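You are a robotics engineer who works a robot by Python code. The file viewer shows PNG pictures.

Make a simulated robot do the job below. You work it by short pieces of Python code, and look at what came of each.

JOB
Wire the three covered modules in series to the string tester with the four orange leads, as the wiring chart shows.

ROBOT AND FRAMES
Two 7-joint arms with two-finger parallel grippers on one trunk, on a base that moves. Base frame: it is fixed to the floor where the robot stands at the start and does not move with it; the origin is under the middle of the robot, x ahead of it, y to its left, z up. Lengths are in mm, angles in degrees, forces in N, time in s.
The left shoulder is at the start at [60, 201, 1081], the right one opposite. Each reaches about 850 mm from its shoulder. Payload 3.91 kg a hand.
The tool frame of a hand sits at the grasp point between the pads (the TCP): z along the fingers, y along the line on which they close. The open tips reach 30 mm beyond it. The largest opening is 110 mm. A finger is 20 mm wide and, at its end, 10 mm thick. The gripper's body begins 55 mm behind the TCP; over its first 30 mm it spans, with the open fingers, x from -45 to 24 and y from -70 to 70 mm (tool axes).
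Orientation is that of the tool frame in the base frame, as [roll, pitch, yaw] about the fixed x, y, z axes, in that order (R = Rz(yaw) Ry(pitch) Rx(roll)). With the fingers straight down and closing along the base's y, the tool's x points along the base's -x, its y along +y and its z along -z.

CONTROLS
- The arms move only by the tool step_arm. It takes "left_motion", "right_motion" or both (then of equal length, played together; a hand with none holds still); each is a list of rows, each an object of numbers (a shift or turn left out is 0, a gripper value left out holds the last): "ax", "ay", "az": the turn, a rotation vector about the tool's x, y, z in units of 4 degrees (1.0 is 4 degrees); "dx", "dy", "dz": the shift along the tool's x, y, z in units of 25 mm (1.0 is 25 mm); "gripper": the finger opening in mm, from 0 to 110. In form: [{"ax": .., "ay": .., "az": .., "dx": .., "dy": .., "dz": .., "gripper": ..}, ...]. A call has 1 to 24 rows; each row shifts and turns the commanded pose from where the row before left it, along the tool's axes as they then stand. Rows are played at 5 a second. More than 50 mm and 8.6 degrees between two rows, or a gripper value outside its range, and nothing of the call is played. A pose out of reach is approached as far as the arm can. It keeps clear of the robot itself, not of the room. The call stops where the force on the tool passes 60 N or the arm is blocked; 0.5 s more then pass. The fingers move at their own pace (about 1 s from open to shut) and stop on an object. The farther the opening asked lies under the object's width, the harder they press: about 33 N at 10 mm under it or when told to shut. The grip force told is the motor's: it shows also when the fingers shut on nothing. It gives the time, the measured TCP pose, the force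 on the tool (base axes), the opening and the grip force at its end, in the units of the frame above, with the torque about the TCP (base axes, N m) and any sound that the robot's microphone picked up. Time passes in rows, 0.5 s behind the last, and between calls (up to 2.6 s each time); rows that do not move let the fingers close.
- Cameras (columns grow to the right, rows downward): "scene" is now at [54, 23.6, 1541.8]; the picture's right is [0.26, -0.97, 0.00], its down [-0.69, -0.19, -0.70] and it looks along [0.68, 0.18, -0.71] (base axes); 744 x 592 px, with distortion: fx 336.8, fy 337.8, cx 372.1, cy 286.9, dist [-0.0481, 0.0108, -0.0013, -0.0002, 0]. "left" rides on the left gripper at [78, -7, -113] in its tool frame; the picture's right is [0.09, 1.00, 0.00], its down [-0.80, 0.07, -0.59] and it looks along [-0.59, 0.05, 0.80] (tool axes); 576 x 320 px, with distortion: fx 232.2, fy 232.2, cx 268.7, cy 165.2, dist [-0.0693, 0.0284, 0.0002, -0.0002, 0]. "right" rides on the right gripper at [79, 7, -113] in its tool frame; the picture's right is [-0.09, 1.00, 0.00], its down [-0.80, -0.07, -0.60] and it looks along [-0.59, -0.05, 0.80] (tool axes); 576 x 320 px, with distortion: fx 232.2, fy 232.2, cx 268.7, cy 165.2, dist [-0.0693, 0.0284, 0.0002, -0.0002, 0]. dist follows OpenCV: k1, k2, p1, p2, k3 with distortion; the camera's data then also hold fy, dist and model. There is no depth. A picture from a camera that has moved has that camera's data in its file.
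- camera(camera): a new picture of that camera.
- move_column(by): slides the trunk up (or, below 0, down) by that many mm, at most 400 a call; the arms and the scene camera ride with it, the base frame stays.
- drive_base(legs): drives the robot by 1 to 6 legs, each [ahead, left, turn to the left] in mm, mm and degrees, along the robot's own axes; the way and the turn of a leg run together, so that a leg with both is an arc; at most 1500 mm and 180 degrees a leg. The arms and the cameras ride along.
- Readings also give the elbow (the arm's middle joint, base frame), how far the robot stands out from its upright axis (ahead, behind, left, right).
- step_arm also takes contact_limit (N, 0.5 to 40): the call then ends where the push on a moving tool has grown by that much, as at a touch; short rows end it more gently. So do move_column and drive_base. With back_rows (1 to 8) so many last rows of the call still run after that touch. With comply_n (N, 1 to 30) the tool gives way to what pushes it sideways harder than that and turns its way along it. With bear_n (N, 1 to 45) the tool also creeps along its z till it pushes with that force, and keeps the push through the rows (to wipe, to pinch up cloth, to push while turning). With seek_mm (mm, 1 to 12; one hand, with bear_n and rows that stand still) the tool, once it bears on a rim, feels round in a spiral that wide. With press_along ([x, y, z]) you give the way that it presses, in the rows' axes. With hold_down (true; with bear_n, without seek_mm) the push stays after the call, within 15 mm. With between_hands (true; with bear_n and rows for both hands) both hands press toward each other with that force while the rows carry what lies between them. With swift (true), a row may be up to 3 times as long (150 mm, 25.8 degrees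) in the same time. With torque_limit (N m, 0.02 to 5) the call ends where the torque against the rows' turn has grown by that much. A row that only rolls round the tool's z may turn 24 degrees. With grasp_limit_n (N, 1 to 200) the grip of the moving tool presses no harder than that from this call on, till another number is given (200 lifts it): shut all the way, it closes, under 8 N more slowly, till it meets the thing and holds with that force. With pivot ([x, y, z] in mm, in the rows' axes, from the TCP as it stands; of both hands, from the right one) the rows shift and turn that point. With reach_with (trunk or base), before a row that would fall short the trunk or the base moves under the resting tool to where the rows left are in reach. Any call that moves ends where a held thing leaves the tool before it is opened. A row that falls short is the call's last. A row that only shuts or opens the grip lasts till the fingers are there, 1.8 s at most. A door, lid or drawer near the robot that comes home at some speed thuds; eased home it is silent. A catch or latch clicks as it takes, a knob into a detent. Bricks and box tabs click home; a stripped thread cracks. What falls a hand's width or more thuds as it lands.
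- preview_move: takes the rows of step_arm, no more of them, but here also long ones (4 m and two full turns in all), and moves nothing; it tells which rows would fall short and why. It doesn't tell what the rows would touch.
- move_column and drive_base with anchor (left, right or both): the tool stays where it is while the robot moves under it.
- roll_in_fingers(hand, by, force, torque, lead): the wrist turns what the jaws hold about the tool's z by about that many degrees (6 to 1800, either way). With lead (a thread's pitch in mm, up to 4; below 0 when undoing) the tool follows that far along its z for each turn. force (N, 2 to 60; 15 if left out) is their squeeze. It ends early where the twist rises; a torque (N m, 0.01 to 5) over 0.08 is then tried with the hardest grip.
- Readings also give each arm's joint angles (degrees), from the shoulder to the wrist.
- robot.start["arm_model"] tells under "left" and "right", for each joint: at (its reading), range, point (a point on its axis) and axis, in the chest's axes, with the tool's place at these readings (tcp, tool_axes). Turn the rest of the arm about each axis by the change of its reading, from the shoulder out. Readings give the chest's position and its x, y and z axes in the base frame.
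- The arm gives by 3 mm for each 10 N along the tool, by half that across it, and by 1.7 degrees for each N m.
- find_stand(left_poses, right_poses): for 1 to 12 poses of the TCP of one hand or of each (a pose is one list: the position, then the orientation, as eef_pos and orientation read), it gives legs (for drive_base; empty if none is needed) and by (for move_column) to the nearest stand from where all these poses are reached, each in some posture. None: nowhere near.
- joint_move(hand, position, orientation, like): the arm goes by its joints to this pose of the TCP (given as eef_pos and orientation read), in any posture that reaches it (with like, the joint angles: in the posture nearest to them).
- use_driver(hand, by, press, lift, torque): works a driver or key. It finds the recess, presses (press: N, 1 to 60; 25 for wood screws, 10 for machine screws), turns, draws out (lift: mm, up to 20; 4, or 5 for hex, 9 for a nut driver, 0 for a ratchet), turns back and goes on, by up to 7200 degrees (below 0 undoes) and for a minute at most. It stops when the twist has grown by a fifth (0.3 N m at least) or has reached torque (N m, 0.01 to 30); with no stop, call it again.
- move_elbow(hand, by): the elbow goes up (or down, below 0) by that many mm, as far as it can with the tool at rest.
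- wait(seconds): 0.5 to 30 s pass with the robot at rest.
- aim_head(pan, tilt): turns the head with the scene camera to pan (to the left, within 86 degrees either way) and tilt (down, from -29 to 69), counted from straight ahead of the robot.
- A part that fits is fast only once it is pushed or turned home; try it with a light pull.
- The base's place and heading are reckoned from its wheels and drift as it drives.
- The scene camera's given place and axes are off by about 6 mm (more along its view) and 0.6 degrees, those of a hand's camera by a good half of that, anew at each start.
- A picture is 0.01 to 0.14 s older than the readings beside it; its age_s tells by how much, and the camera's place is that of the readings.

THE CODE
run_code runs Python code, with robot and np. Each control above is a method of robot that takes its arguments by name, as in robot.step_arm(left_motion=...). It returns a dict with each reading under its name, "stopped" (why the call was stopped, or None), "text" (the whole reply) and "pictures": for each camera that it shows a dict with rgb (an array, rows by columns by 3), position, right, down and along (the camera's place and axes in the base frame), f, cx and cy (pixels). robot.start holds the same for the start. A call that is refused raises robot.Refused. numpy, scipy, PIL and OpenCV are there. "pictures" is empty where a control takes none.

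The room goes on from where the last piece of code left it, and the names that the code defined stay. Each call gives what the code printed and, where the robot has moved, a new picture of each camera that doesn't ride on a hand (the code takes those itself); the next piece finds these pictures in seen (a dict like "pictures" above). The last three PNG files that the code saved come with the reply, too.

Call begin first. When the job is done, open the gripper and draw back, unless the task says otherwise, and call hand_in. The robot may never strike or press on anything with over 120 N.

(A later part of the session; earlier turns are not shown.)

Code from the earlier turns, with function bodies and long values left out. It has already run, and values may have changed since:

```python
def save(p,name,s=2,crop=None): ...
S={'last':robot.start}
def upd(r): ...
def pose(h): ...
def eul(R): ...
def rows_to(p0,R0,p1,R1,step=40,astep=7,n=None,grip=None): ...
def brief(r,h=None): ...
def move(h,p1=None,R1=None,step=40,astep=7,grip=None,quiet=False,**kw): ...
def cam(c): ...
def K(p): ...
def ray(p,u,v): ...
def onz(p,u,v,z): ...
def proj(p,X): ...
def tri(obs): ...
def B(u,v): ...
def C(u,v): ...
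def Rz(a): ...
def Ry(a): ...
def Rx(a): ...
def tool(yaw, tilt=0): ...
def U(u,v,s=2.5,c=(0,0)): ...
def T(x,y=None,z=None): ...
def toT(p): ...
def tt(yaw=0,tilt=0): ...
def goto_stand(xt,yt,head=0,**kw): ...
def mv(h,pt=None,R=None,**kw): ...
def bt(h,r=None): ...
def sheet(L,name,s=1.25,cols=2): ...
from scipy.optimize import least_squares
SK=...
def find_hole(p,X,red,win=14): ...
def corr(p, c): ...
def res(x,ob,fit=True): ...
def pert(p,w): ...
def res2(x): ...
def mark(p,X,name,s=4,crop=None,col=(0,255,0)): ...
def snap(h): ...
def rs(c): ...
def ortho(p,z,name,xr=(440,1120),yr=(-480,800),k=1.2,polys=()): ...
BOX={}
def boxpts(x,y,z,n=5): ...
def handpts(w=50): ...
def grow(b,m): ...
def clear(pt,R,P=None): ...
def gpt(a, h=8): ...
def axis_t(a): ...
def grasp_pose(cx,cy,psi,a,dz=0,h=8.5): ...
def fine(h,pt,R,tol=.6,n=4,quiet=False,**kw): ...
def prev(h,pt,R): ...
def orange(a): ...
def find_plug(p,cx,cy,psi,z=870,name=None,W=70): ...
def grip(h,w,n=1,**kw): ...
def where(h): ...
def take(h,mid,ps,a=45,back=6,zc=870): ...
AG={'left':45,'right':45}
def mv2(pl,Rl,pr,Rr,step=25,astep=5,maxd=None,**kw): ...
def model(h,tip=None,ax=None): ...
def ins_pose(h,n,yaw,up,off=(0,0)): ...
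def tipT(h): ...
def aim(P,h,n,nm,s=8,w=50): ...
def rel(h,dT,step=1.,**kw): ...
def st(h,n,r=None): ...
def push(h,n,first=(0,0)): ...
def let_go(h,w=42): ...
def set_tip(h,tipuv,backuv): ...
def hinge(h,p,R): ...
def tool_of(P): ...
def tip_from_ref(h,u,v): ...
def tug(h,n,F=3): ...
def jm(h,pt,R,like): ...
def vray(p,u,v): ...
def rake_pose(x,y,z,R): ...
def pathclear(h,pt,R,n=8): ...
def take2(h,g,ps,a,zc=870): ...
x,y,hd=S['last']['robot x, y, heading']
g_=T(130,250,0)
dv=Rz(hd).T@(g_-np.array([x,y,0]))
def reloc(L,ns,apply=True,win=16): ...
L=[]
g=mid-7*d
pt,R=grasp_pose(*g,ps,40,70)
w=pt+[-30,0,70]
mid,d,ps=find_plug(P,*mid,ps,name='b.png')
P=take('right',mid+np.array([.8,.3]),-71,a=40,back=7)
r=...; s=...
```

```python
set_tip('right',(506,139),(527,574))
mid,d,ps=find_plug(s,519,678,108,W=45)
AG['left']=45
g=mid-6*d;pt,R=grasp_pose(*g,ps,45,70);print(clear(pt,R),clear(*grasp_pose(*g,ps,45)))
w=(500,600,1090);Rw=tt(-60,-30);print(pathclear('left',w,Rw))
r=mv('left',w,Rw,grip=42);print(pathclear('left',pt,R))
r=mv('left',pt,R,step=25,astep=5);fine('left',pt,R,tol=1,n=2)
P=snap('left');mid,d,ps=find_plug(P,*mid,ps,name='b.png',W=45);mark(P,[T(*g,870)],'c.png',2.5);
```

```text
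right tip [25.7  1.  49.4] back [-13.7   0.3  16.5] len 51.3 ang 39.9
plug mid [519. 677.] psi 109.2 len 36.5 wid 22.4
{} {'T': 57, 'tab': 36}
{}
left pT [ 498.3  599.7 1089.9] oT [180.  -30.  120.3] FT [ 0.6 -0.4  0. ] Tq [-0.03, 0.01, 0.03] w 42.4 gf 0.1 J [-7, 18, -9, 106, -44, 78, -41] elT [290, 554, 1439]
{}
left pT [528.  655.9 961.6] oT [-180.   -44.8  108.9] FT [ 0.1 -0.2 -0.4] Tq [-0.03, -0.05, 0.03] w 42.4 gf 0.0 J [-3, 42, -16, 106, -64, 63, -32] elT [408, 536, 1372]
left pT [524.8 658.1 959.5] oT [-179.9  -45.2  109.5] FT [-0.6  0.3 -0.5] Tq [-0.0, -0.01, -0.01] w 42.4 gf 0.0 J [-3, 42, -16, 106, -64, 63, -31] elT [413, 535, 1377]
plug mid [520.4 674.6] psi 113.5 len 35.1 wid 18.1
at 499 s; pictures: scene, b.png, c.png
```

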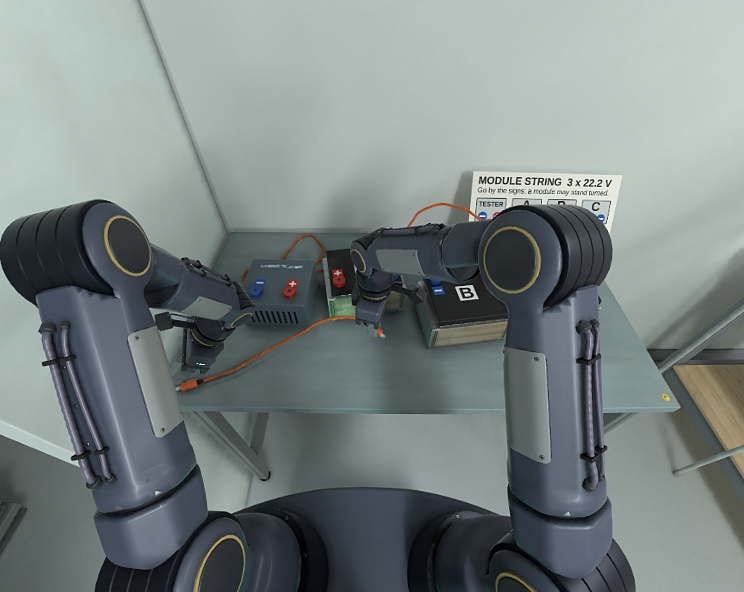

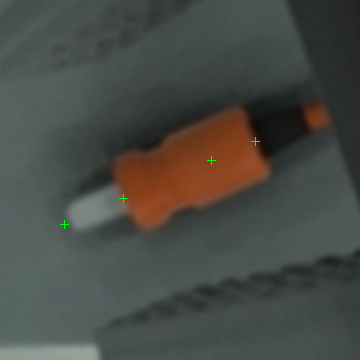

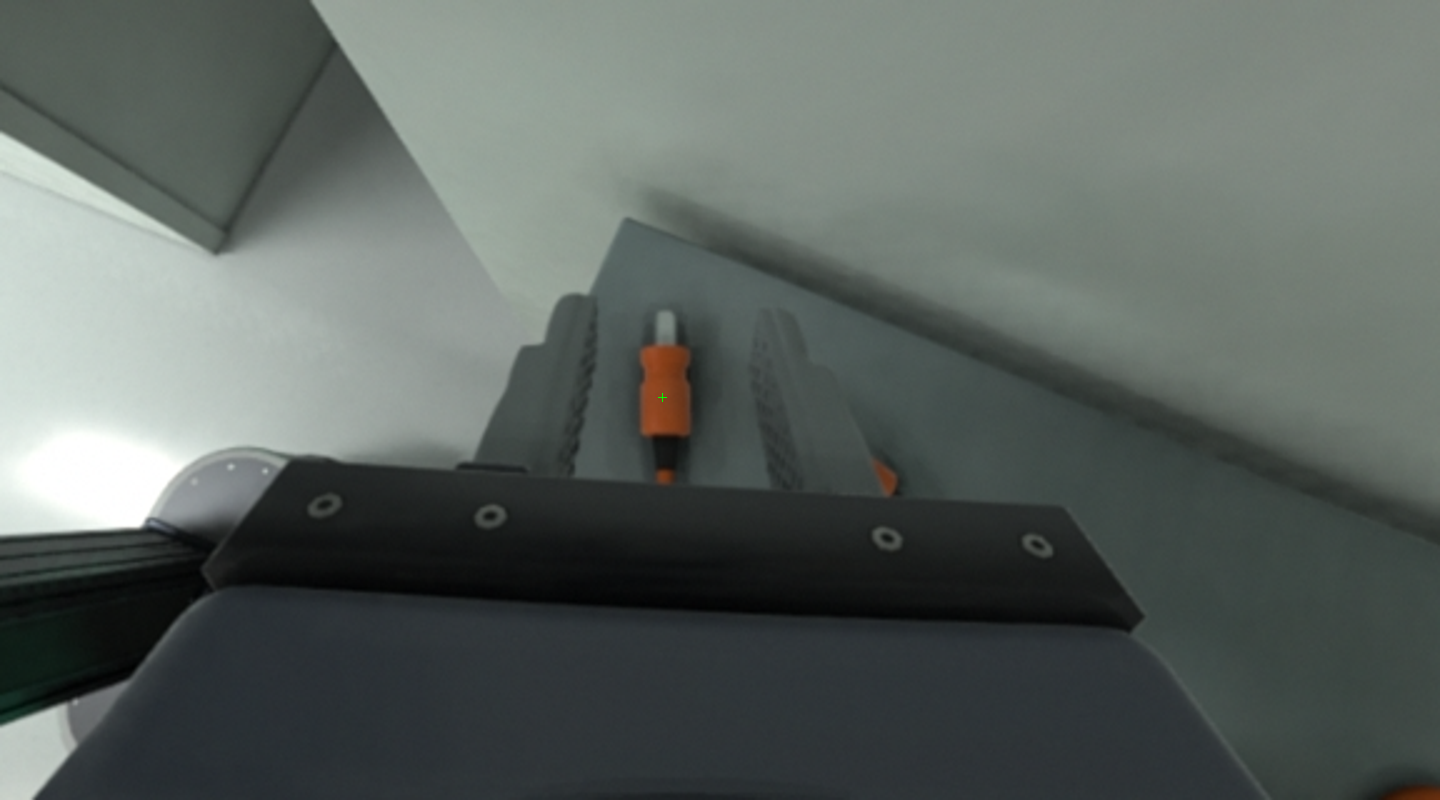

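```python
P=take('left',mid,ps,a=45,back=6)
```

```text
clear {'T': 47, 'tab': 36}
left pT [527.8 655.8 904.1] oT [179.7 -45.1 113.2] FT [ 0.  -0.3 -0.8] Tq [-0.02, 0.0, -0.02] w 42.4 gf 0.0 J [0, 51, -17, 102, -63, 60, -26] elT [449, 531, 1333]
plug mid [521.1 676.5] psi 113.4 len 36.0 wid 18.0
left pT [528.4 658.5 888.9] oT [179.9 -45.1 113.6] FT [0.4 0.2 0.6] Tq [0.04, -0.03, 0.02] w 42.4 gf 0.2 J [1, 54, -17, 101, -64, 58, -25] elT [458, 532, 1319]
STOPPED stopped in row 9 (left hand): the force on the tool changed by as much as was asked; the commanded pose now lies on the row's line, as far along as the tool got
corner z 860.7
left pT [528.5 658.8 889.3] oT [-179.9  -45.   113.4] FT [-0.8 -0.5  0.3] Tq [0.02, -0.01, 0.01] w 17.3 gf 33.1 J [1, 54, -17, 101, -64, 58, -25] elT [461, 529, 1323]
left pT [528.5 658.8 889.3] oT [-179.9  -45.   113.4] FT [-0.1  0.1  0.7] Tq [0.03, -0.02, -0.01] w 17.3 gf 33.3 J [1, 54, -17, 101, -64, 58, -25] elT [461, 529, 1323]
at 514 s; pictures: scene, b.png, a.png
```

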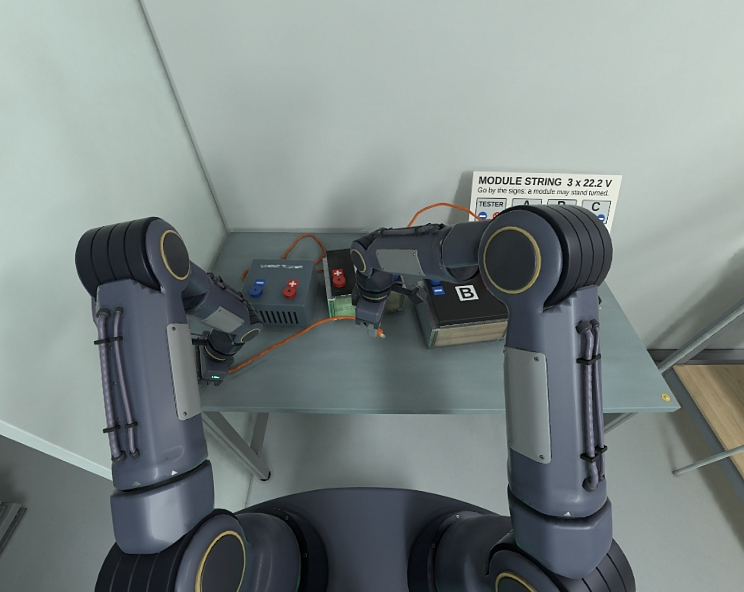

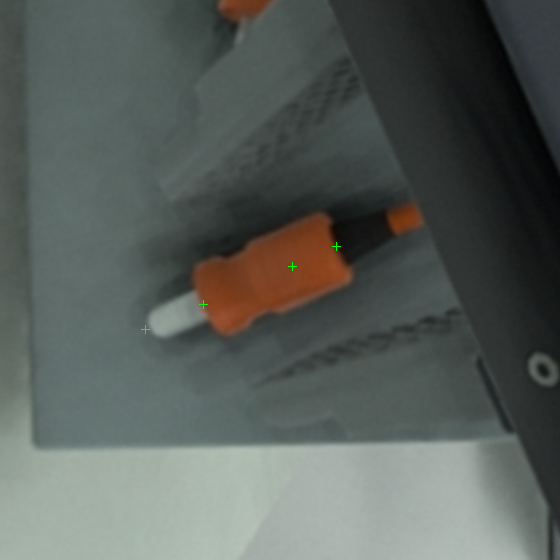

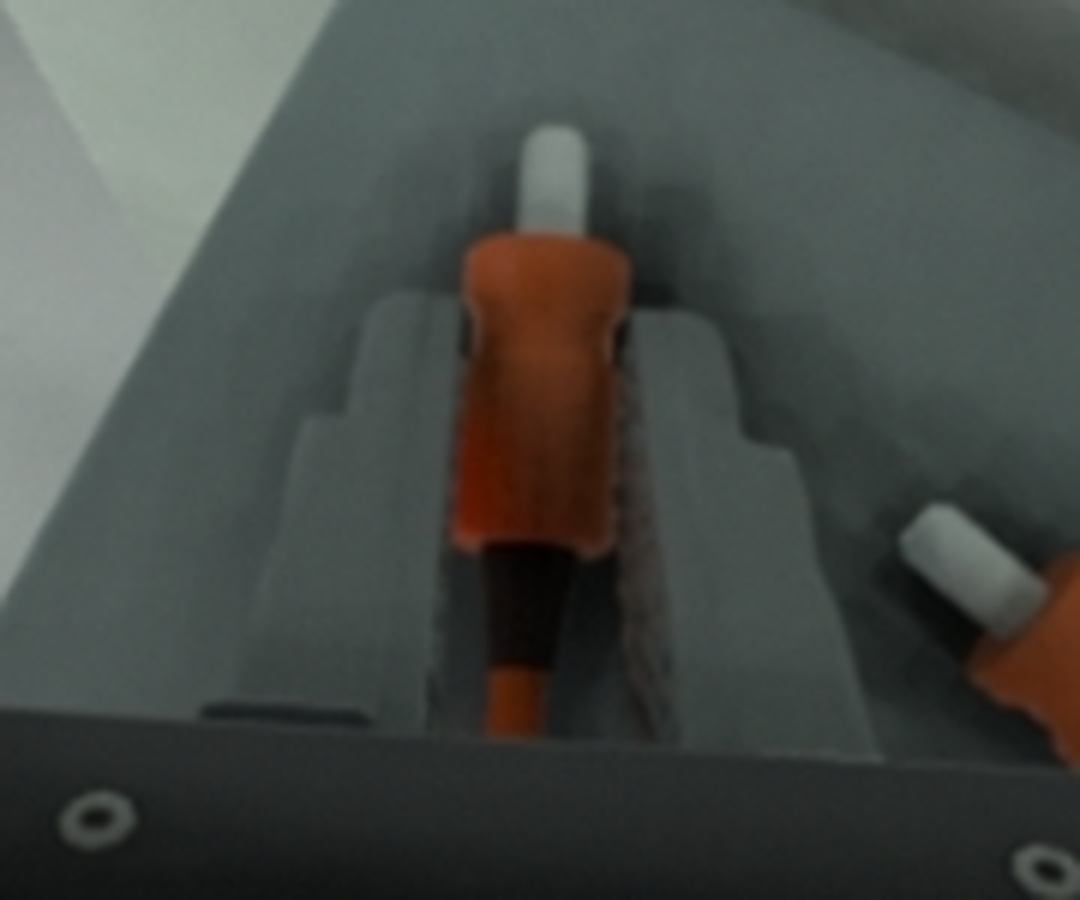

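```python
set_tip('left',(556,123),(533,547))
r=mv2((535,635,975),None,(625,260,1020),None,maxd=430)
r=mv2((560,600,1060),tt(-50,-10),(615,265,1070),tt(55,20),maxd=400)
r=mv2((620,570,1100),tt(-30,25),(650,295,1100),tt(30,40),maxd=400)
pl,Rl=ins_pose('left','T+',-20,70,(-30,95))
r=mv2(pl,Rl,*ins_pose('right','A+',20,45),maxd=400,step=20)
r=mv('right',*ins_pose('right','A+',20,8),step=10,contact_limit=6)
fine('right',*ins_pose('right','A+',20,5))
PL=snap('left');PR=snap('right')
aim(PR,'right','A+','a.png');aim(PL,'right','A+','b.png');sheet([PL,PR],'c.png',1.5)
```

```text
left tip [23.   1.  51.5] back [-13.6   1.4  14.8] len 51.9 ang 45.0
hinge dist [398.0, 389.0, 381.0, 373.0, 365.0, 357.0]
left pT [535.5 633.7 975.6] oT [-179.9  -45.   113.4] FT [-0.2  0.  -1.7] Tq [-0.03, 0.04, -0.01] w 17.3 gf 33.0 J [-5, 42, -15, 103, -58, 68, -32] elT [411, 523, 1374]
right pT [ 626.7  258.7 1020.1] oT [-180.    -0.1 -105. ] FT [ 0.   0.  -0.1] Tq [-0.02, -0.01, -0.02] w 17.7 gf 33.5 J [-29, 48, -3, 83, -18, 59, -37] elT [416, 95, 1386]
hinge dist [357.0, 345.0, 333.0, 323.0, 313.0, 303.0]
left pT [ 559.3  600.3 1060.2] oT [179.9  -9.8 130.2] FT [ 0.2  0.3 -0.3] Tq [-0.01, -0.02, 0.05] w 17.3 gf 33.0 J [5, 22, -5, 97, -29, 65, -46] elT [313, 572, 1424]
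right pT [ 614.8  265.4 1070.3] oT [ 180.    19.8 -124.8] FT [-0.   0.5 -0.6] Tq [-0.01, 0.03, -0.03] w 17.7 gf 33.3 J [-28, 35, -3, 97, -10, 40, -23] elT [361, 44, 1428]
hinge dist [303.0, 292.0, 282.0, 272.0, 262.0, 253.0]
left pT [ 620.4  572.3 1100. ] oT [-179.7   25.2  149.9] FT [ 0.7 -0.1  0. ] Tq [0.04, 0.03, -0.01] w 17.3 gf 32.9 J [15, 15, 0, 100, -1, 43, -49] elT [268, 588, 1433]
right pT [ 648.7  295.1 1099.6] oT [ 179.9   40.2 -150.3] FT [ 0.5 -0.9 -1. ] Tq [-0.0, 0.03, -0.02] w 17.7 gf 33.8 J [-48, 35, -23, 104, -13, 13, 9] elT [321, 96, 1444]
hinge dist [255.0, 248.0, 241.0, 235.0, 229.0, 223.0]
left pT [ 673.7  563.2 1094.5] oT [179.7  44.9 159.8] FT [-0.6  0.2 -0.3] Tq [-0.01, 0.03, 0.01] w 17.3 gf 33.3 J [27, 18, 12, 105, 21, 18, -63] elT [279, 612, 1421]
right pT [ 733.9  335.4 1084.5] oT [-179.7   49.8 -159.7] FT [-0.7  0.3 -1. ] Tq [-0.02, 0.02, 0.02] w 17.7 gf 33.3 J [-54, 53, -34, 90, -7, 4, 20] elT [349, 187, 1400]
right pT [ 734.   334.8 1046.1] oT [ 179.9   50.4 -160. ] FT [-0.2  0.4 -0.1] Tq [-0.01, 0.04, -0.01] w 17.7 gf 33.2 J [-53, 57, -35, 92, -6, -2, 21] elT [364, 204, 1383]
right pT [ 733.8  336.1 1043.8] oT [ 179.9   50.3 -160. ] FT [-0.2  0.1  0. ] Tq [0.03, -0.01, -0.01] w 17.7 gf 32.8 J [-53, 57, -35, 91, -6, -2, 21] elT [363, 203, 1381]
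A+ pred (np.float64(262.1), np.float64(82.8)) found [261.5  85.2  86.7] crop (212, 52, 312, 152) tip-socket [0.9 1.1 5.3]
A+ pred (np.float64(128.4), np.float64(86.5)) found [128.8  87.5  13.9] crop (78, 56, 178, 156) tip-socket [0.9 1.1 5.3]
at 527 s; pictures: scene, a.png, b.png, c.png
```

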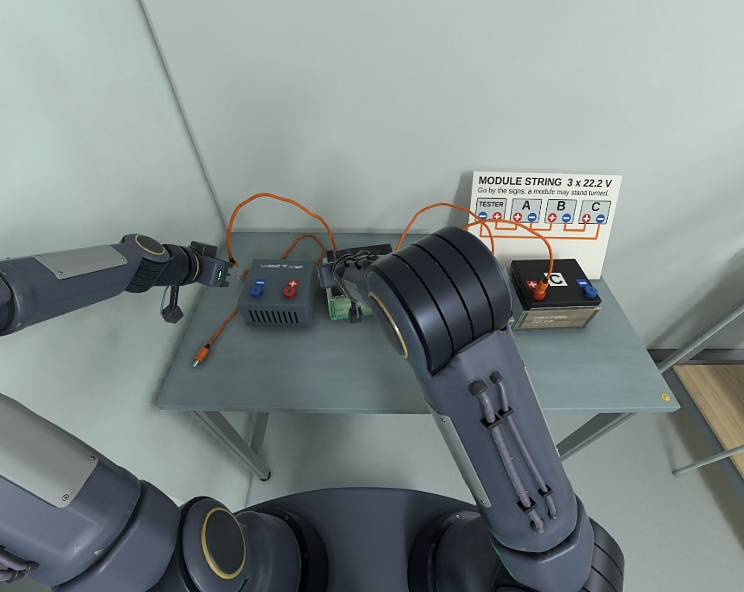

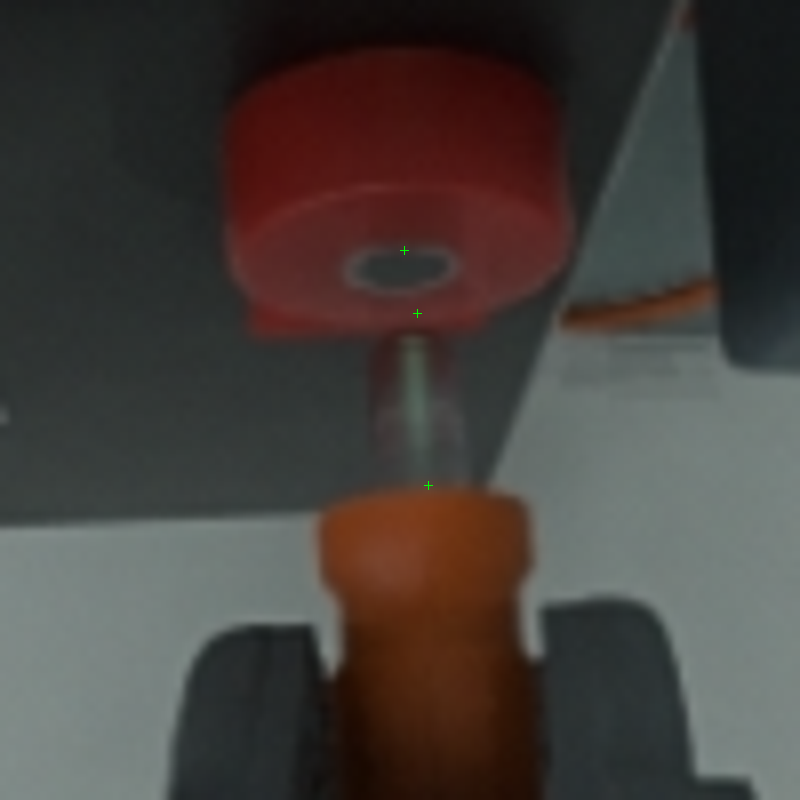

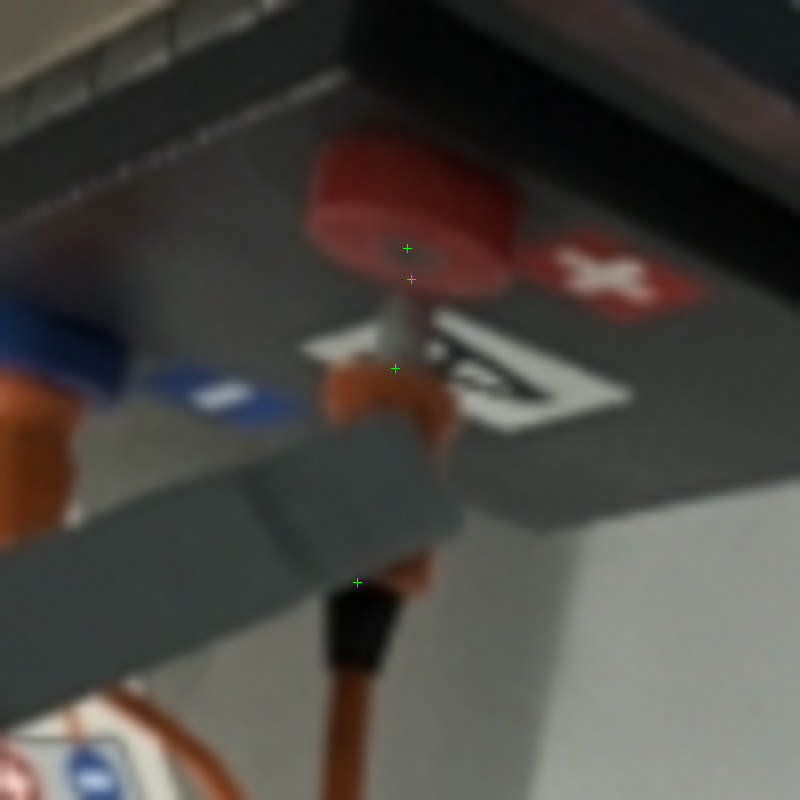

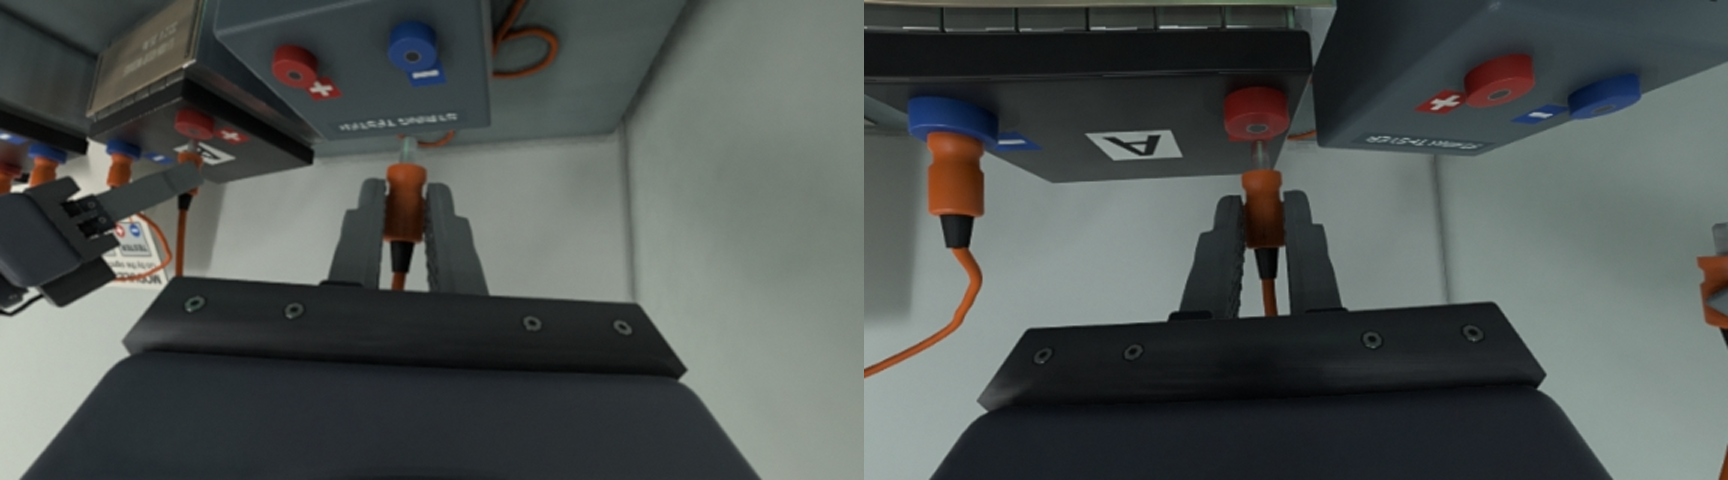

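```python
ok=push('right','A+',(0,-.8));print(ok)
PR=snap('right');aim(PR,'right','A+','a.png')
if ok:
    tug('right','A+');let_go('right')
    r=mv('right',(600,230,1110),tt(25,40),step=25)
    PR=snap('right');save(PR,'b.png',2.5)
```

```text
tip-socket [ 0.1 -0.3  4.2] F [ 0.2 -1.  -1. ] Tq [0.0, 0.02, -0.03] w 17.7 
tip-socket [-0.2 -0.4  1.5] F [-0.3  0.1 -0.3] Tq [-0.0, 0.03, 0.04] w 17.7 
tip-socket [ 0.6 -0.6 -0.2] F [ 0.1 -0.5  0.2] Tq [0.04, 0.01, -0.03] w 17.7 
tip-socket [-0.   1.3 -3.1] F [-1.4  2.1  0.8] Tq [0.12, 0.02, 0.08] w 17.7 
tip-socket [-1.2  1.1 -5.2] F [-1.3  2.5  3.9] Tq [0.14, -0.02, 0.09] w 17.7 
tip-socket [-0.7  0.4 -9. ] F [-0.4  3.4  4.1] Tq [0.13, -0.05, 0.08] w 17.7 
tip-socket [  1.6   0.3 -10.5] F [-0.8  1.5  7.3] Tq [0.15, -0.11, 0.07] w 17.7 
tip-socket [  0.2   0.2 -11.1] F [-2.   0.9  9.8] Tq [0.13, -0.08, 0.04] w 17.7 
tip-socket [ -1.2   0.2 -11.7] F [-2.4  0.1 13.8] Tq [0.12, -0.2, 0.04] w 17.7 
tip-socket [ -0.2   1.  -12.8] F [-3.5 -0.4 14.9] Tq [0.13, -0.16, 0.01] w 17.7 
tip-socket [ -0.8  -2.3 -13.1] F [-2.6 -0.1 17.2] Tq [0.12, -0.21, -0.03] w 17.7 
tip-socket [  0.6   2.3 -17.7] F [-1.1  0.2 14.4] Tq [0.15, -0.22, 0.0] w 17.7 
  >> heard: snap
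tip-socket [  0.6   2.4 -17.7] F [-1.5 -0.1 16.5] Tq [0.11, -0.23, 0.0] w 17.7 
True
A+ pred (np.float64(264.3), np.float64(117.8)) found None crop (214, 87, 314, 187) tip-socket [  0.6   2.4 -17.7]
pull: tip-socket [  0.5   2.3 -17.6] F [ 3.1  3.8 -3.7] Tq [0.16, -0.1, 0.04] w 17.7 
rest: tip-socket [  0.4   2.3 -17.7] F [ 2.6  4.6 -2.2] Tq [0.12, -0.08, 0.02] w 17.7 
right pT [ 733.1  334.9 1021.4] oT [ 179.8   50.4 -159.8] FT [-0.1  0.   0.5] Tq [-0.04, -0.02, 0.03] w 42.3 gf 0.1 J [-52, 60, -34, 92, -6, -6, 21] elT [368, 213, 1372]
right pT [ 674.2  313.2 1058.8] oT [ 179.7   50.4 -159.8] FT [-1.  -0.5 -0.3] Tq [-0.01, 0.01, 0.0] w 42.3 gf 0.0 J [-61, 51, -39, 105, -4, -7, 20] elT [317, 193, 1414]
right pT [ 600.8  230.  1109. ] oT [-179.8   40.  -155.2] FT [0.2 0.8 0. ] Tq [-0.01, 0.01, 0.02] w 42.3 gf 0.0 J [-60, 25, -38, 117, -13, 11, 11] elT [265, 63, 1465]
at 549 s; pictures: scene, a.png, b.png
```

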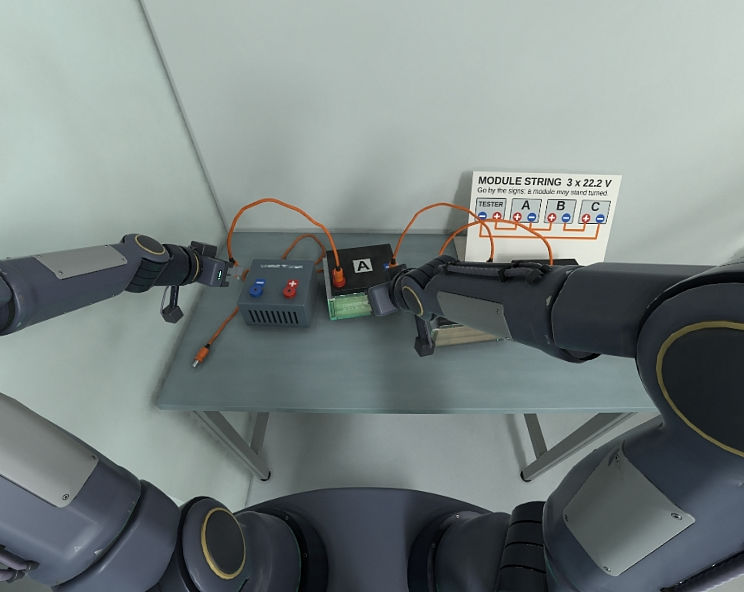

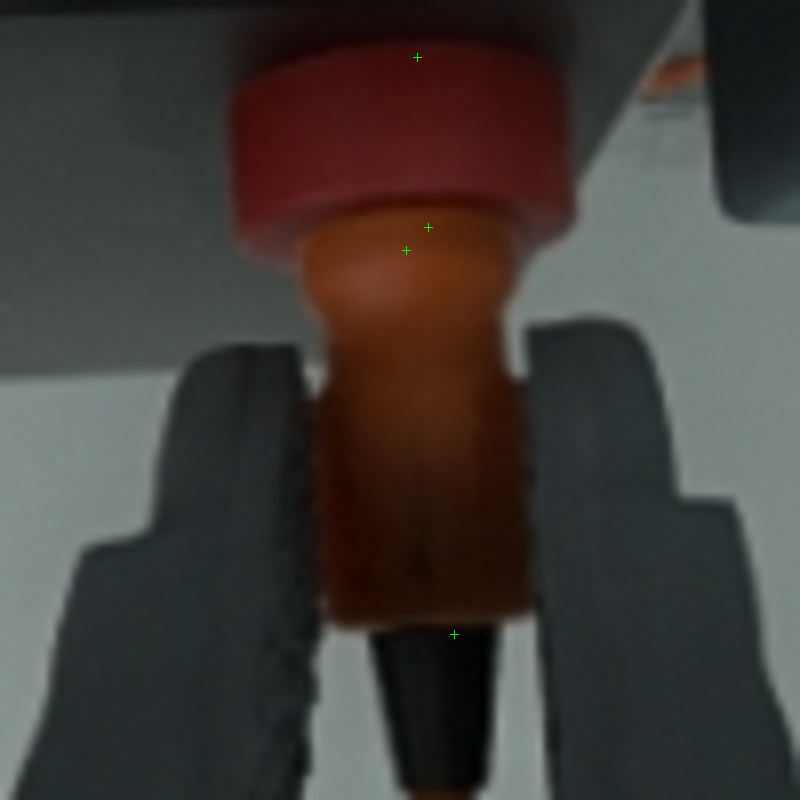

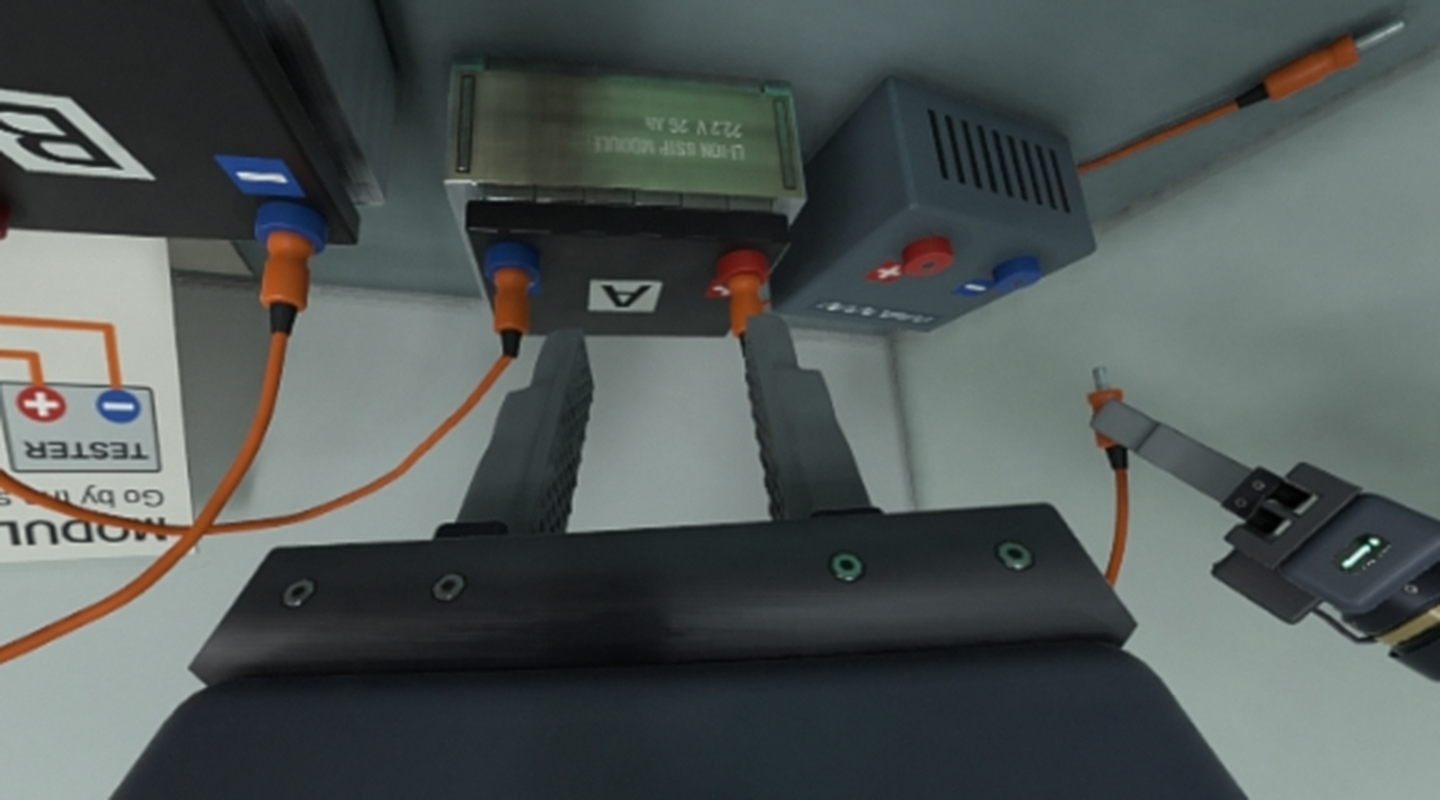

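```python
r=mv('right',(610,240,1080),tt(40,40),step=25)
print(clear(*ins_pose('left','T+',-18,-16)))
r=mv('left',*ins_pose('left','T+',-18,45),step=15)
r=mv('left',*ins_pose('left','T+',-18,8),step=10,contact_limit=6)
fine('left',*ins_pose('left','T+',-18,5))
PL=snap('left');PR=snap('right')
aim(PL,'left','T+','a.png');aim(PR,'left','T+','b.png');sheet([PL,PR],'c.png',1.5)
```

```text
right pT [ 610.4  240.6 1079.9] oT [ 179.8   39.8 -140. ] FT [-0.8  0.   1. ] Tq [0.02, 0.03, -0.02] w 42.3 gf 0.0 J [-27, 26, -6, 115, -12, 9, -12] elT [323, 11, 1443]
{}
left pT [ 704.2  469.5 1073.4] oT [179.8  44.8 162.4] FT [-0.3  0.8 -0.4] Tq [-0.01, 0.02, -0.01] w 17.3 gf 33.2 J [0, 26, -4, 106, 15, 7, -44] elT [332, 560, 1419]
left pT [ 705.4  469.  1033.7] oT [180.   45.2 162. ] FT [ 0.3  0.6 -0.5] Tq [-0.0, 0.05, 0.02] w 17.3 gf 32.8 J [9, 30, 5, 107, 14, 0, -47] elT [358, 585, 1399]
left pT [ 703.3  468.4 1031.9] oT [179.9  45.1 161.9] FT [0.3 0.5 0. ] Tq [-0.03, -0.0, 0.0] w 17.3 gf 32.9 J [10, 30, 5, 108, 14, -1, -47] elT [355, 581, 1398]
T+ pred (np.float64(273.3), np.float64(83.6)) found [273.3  82.4  79.9] crop (223, 53, 323, 153) tip-socket [-0.7 -0.2  6. ]
T+ pred (np.float64(332.9), np.float64(131.5)) found None crop (282, 101, 382, 201) tip-socket [-0.7 -0.2  6. ]
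at 559 s; pictures: scene, a.png, b.png, c.png
```

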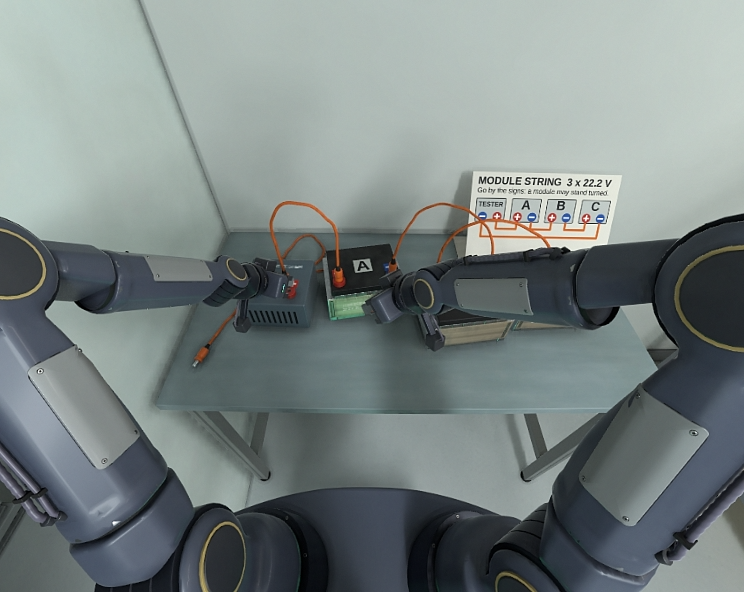

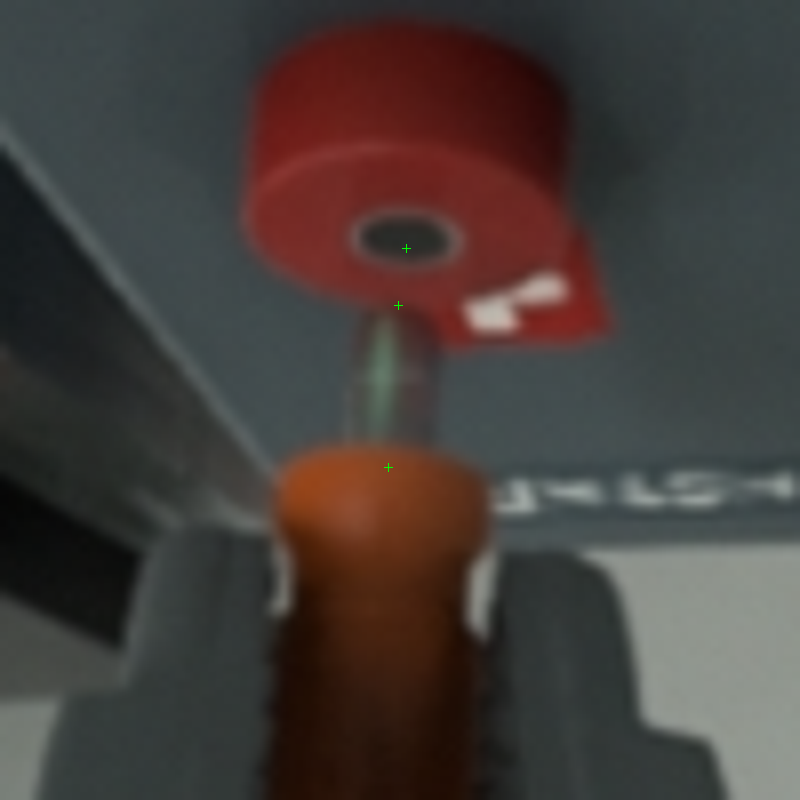

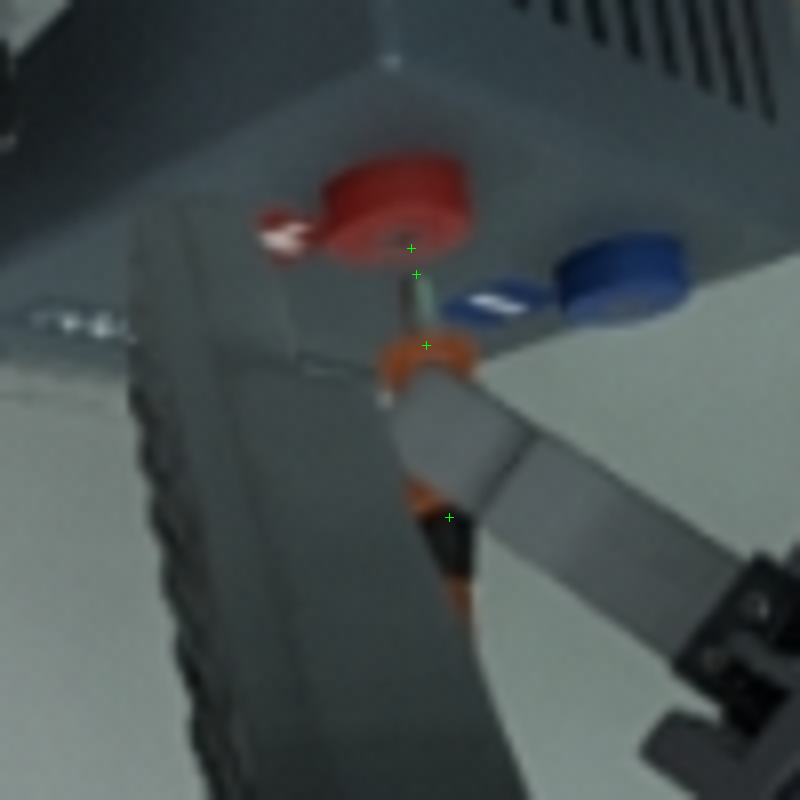

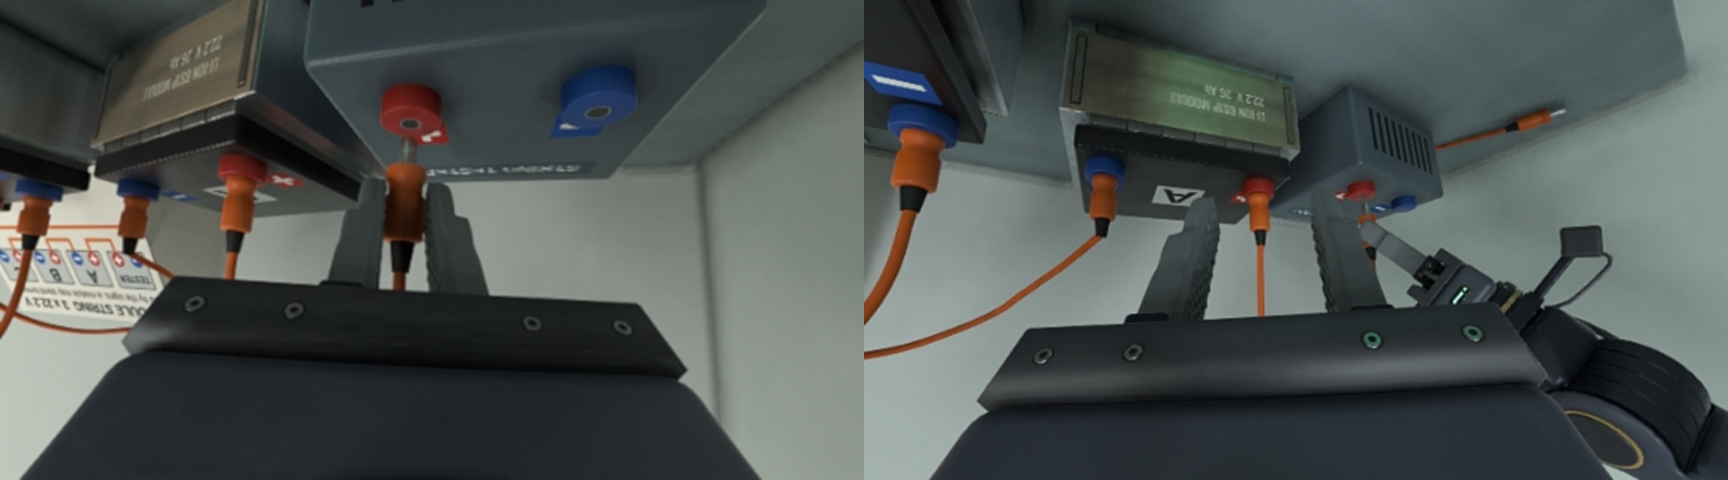

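```python
ok=push('left','T+',(1.5,0));print(ok)
PL=snap('left');aim(PL,'left','T+','a.png')
if ok:
    tug('left','T+');let_go('left')
    PL=snap('left');save(PL,'b.png',2.5)
```

```text
tip-socket [0.3 0.2 4.6] F [-0.2  0.  -1. ] Tq [-0.02, -0.02, 0.0] w 17.3 
tip-socket [-0.1 -0.1  1.1] F [ 1.1  0.4 -0.6] Tq [0.0, 0.0, -0.01] w 17.3 
tip-socket [0.2 0.3 0.1] F [-0.  -0.3 -1.1] Tq [0.03, -0.0, 0.01] w 17.3 
tip-socket [ 1.6  0.  -4.8] F [ 0.4  0.5 -0.7] Tq [-0.01, 0.04, 0.0] w 17.3 
tip-socket [ 1.8 -0.  -6.7] F [2.3 1.4 2.2] Tq [0.05, -0.14, 0.05] w 17.3 
tip-socket [ 0.9  0.2 -7.4] F [1.5 0.5 4.4] Tq [-0.02, -0.18, 0.0] w 17.3 
tip-socket [  1.7   0.2 -11.3] F [2.1 0.2 4.3] Tq [-0.07, -0.19, -0.03] w 17.3 
tip-socket [  3.5  -0.3 -13.2] F [0.4 1.3 7.2] Tq [-0.05, -0.17, 0.03] w 17.3 
tip-socket [  3.6  -0.4 -13.7] F [0.8 1.6 9.1] Tq [-0.01, -0.22, 0.03] w 17.3 
tip-socket [  2.5  -0.1 -14.1] F [-1.3  2.1 13.3] Tq [-0.02, -0.23, 0.05] w 17.3 
tip-socket [  2.7  -0.1 -14.5] F [ 0.2  0.6 15.2] Tq [-0.11, -0.29, 0.0] w 17.3 
tip-socket [  1.3   1.1 -19.2] F [-0.6  1.2 13.2] Tq [0.01, -0.19, 0.04] w 17.3 
  >> heard: snap
tip-socket [  1.2   1.  -19.7] F [-0.2  1.7 15.7] Tq [-0.06, -0.2, 0.04] w 17.3 
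True
T+ pred (np.float64(271.0), np.float64(115.9)) found None crop (220, 85, 320, 185) tip-socket [  1.2   1.  -19.7]
pull: tip-socket [  2.8   0.9 -18.9] F [ 3.8  0.8 -3.5] Tq [-0.02, -0.12, 0.02] w 17.3 
rest: tip-socket [  2.7   0.9 -18.9] F [ 4.9  0.6 -0.3] Tq [-0.01, -0.1, 0.01] w 17.3 
left pT [ 705.3  468.9 1007. ] oT [179.8  45.4 161.4] FT [ 0.8  0.6 -0.5] Tq [0.02, 0.01, 0.02] w 42.6 gf 0.1 J [14, 34, 9, 108, 12, -4, -47] elT [369, 594, 1384]
left pT [ 648.7  486.  1045.4] oT [179.9  45.4 161.4] FT [ 0.3 -0.5  1.1] Tq [0.02, 0.05, -0.01] w 42.6 gf 0.1 J [21, 22, 14, 118, 10, -1, -47] elT [301, 604, 1417]
at 579 s; pictures: scene, a.png, b.png
```

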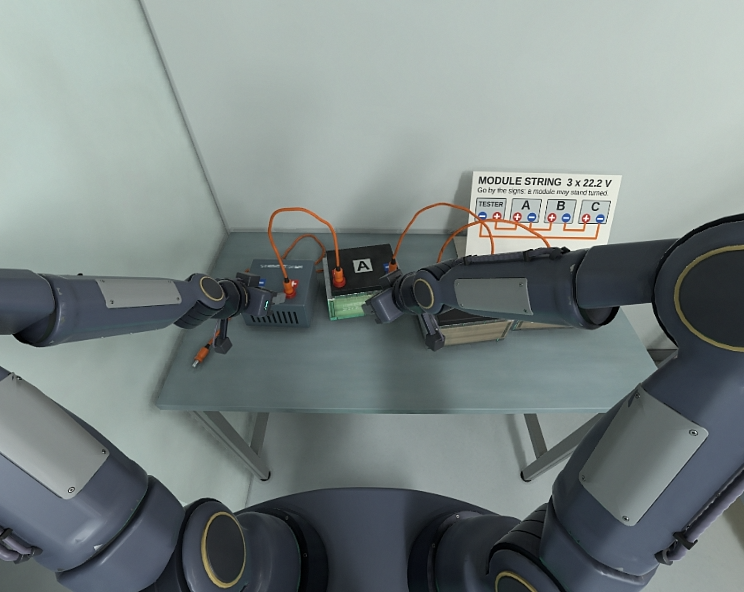

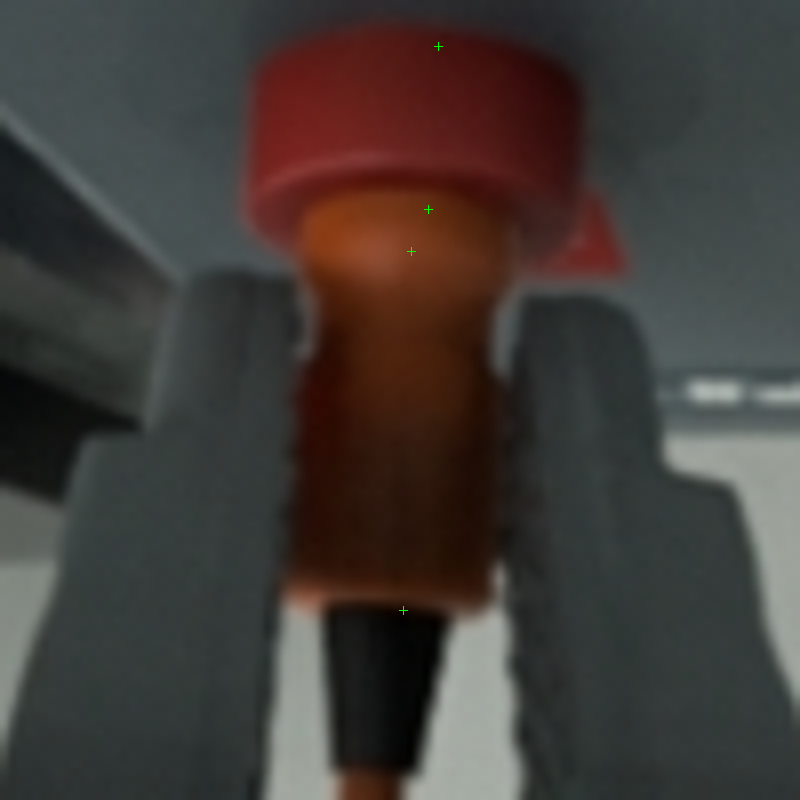

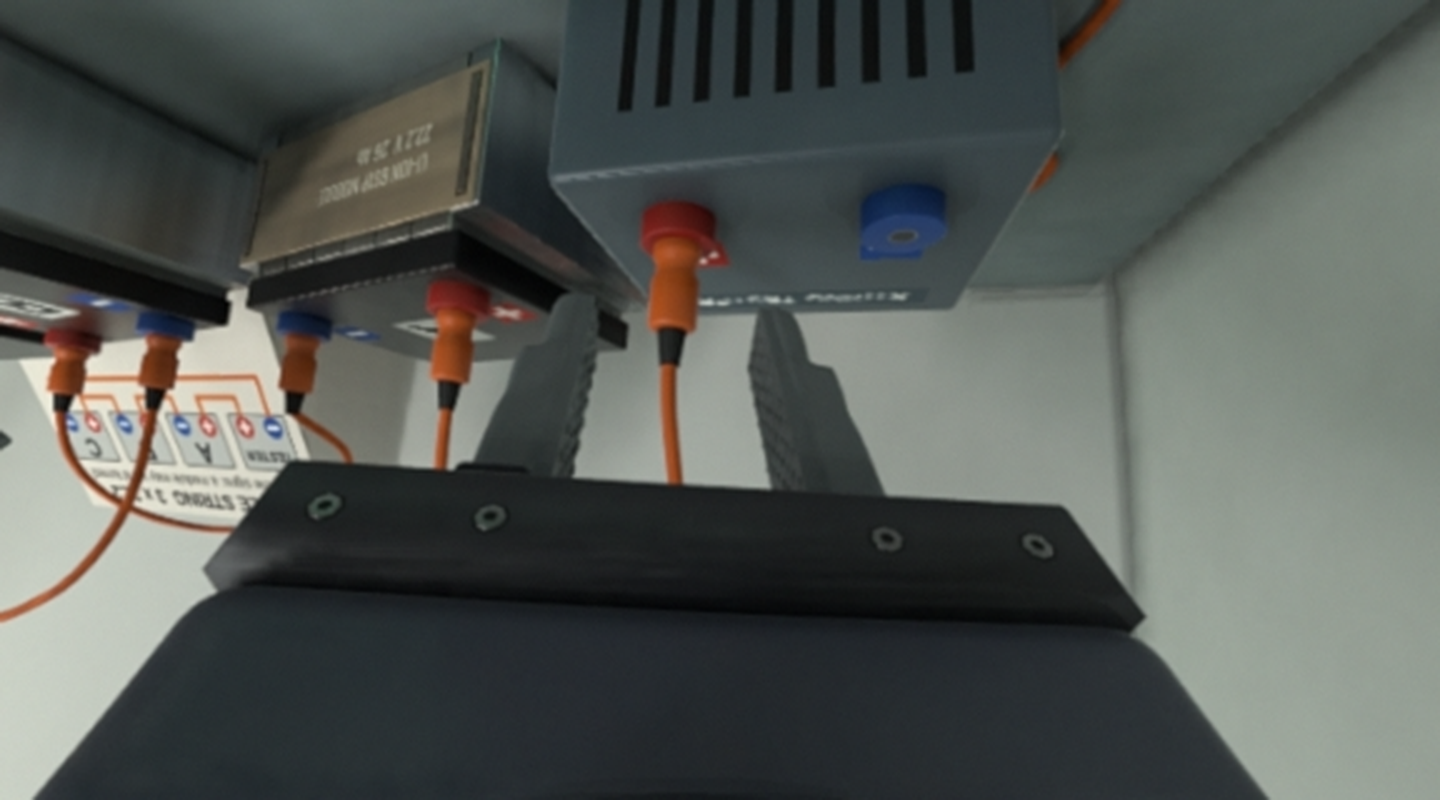

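```python
r=mv('right',(560,120,1150),tt(30,10),step=30)
r=mv('right',(470,-120,1200),tt(10,10),step=35)
r=mv('left',(630,490,1100),tt(-18,15),step=25)
r=mv('left',(520,480,1200),tt(0,0),step=30)
s=snap('scene');ortho(s,868,'b.png',polys=BOX.values());
mid,d,ps=find_plug(s,600,677,170,W=50,name='a.png')
for a in (10,15,20,25,30,35):
    print(a,[clear(*grasp_pose(*(mid-10*d),q,a)) for q in (ps,ps+10)])
```

```text
right pT [ 559.6  118.  1150.1] oT [ 179.8   10.2 -150. ] FT [-0.  -0.2 -0.8] Tq [-0.01, 0.01, 0.0] w 42.3 gf 0.0 J [-31, 13, -14, 104, -16, 60, -6] elT [257, -23, 1454]
right pT [ 469.1 -118.8 1200.4] oT [-179.7    9.9 -169.8] FT [ 1.  -1.   1.1] Tq [0.01, -0.01, 0.01] w 42.3 gf 0.1 J [-16, -12, -27, 104, -22, 74, -19] elT [126, -82, 1438]
left pT [ 628.3  491.5 1100.3] oT [-179.8   14.9  162.2] FT [-1.2  0.3  0.5] Tq [0.03, -0.05, 0.0] w 42.6 gf 0.1 J [-23, 22, -28, 98, -6, 48, -19] elT [301, 517, 1446]
left pT [ 520.9  479.7 1200.7] oT [179.8  -0.1 180. ] FT [-0.1  0.5  0.9] Tq [-0.02, -0.04, 0.02] w 42.6 gf 0.0 J [-40, 8, -30, 97, -16, 80, 12] elT [220, 544, 1459]
plug mid [600.2 675.6] psi 172.1 len 37.2 wid 22.4
10 [{'T': 36, 'wall': 9}, {'T': 31, 'wall': 9}]
15 [{'T': 26, 'wall': 10}, {'T': 25, 'wall': 8}]
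20 [{'T': 17, 'wall': 12}, {'T': 23, 'wall': 8}]
25 [{'T': 8, 'wall': 13}, {'T': 22, 'wall': 7}]
30 [{'T': 7, 'tab': 57, 'wall': 14}, {'T': 22, 'tab': 57, 'wall': 7}]
35 [{'T': 5, 'tab': 51, 'wall': 15}, {'T': 22, 'tab': 51, 'wall': 7}]
at 587 s; pictures: scene, b.png, a.png
```

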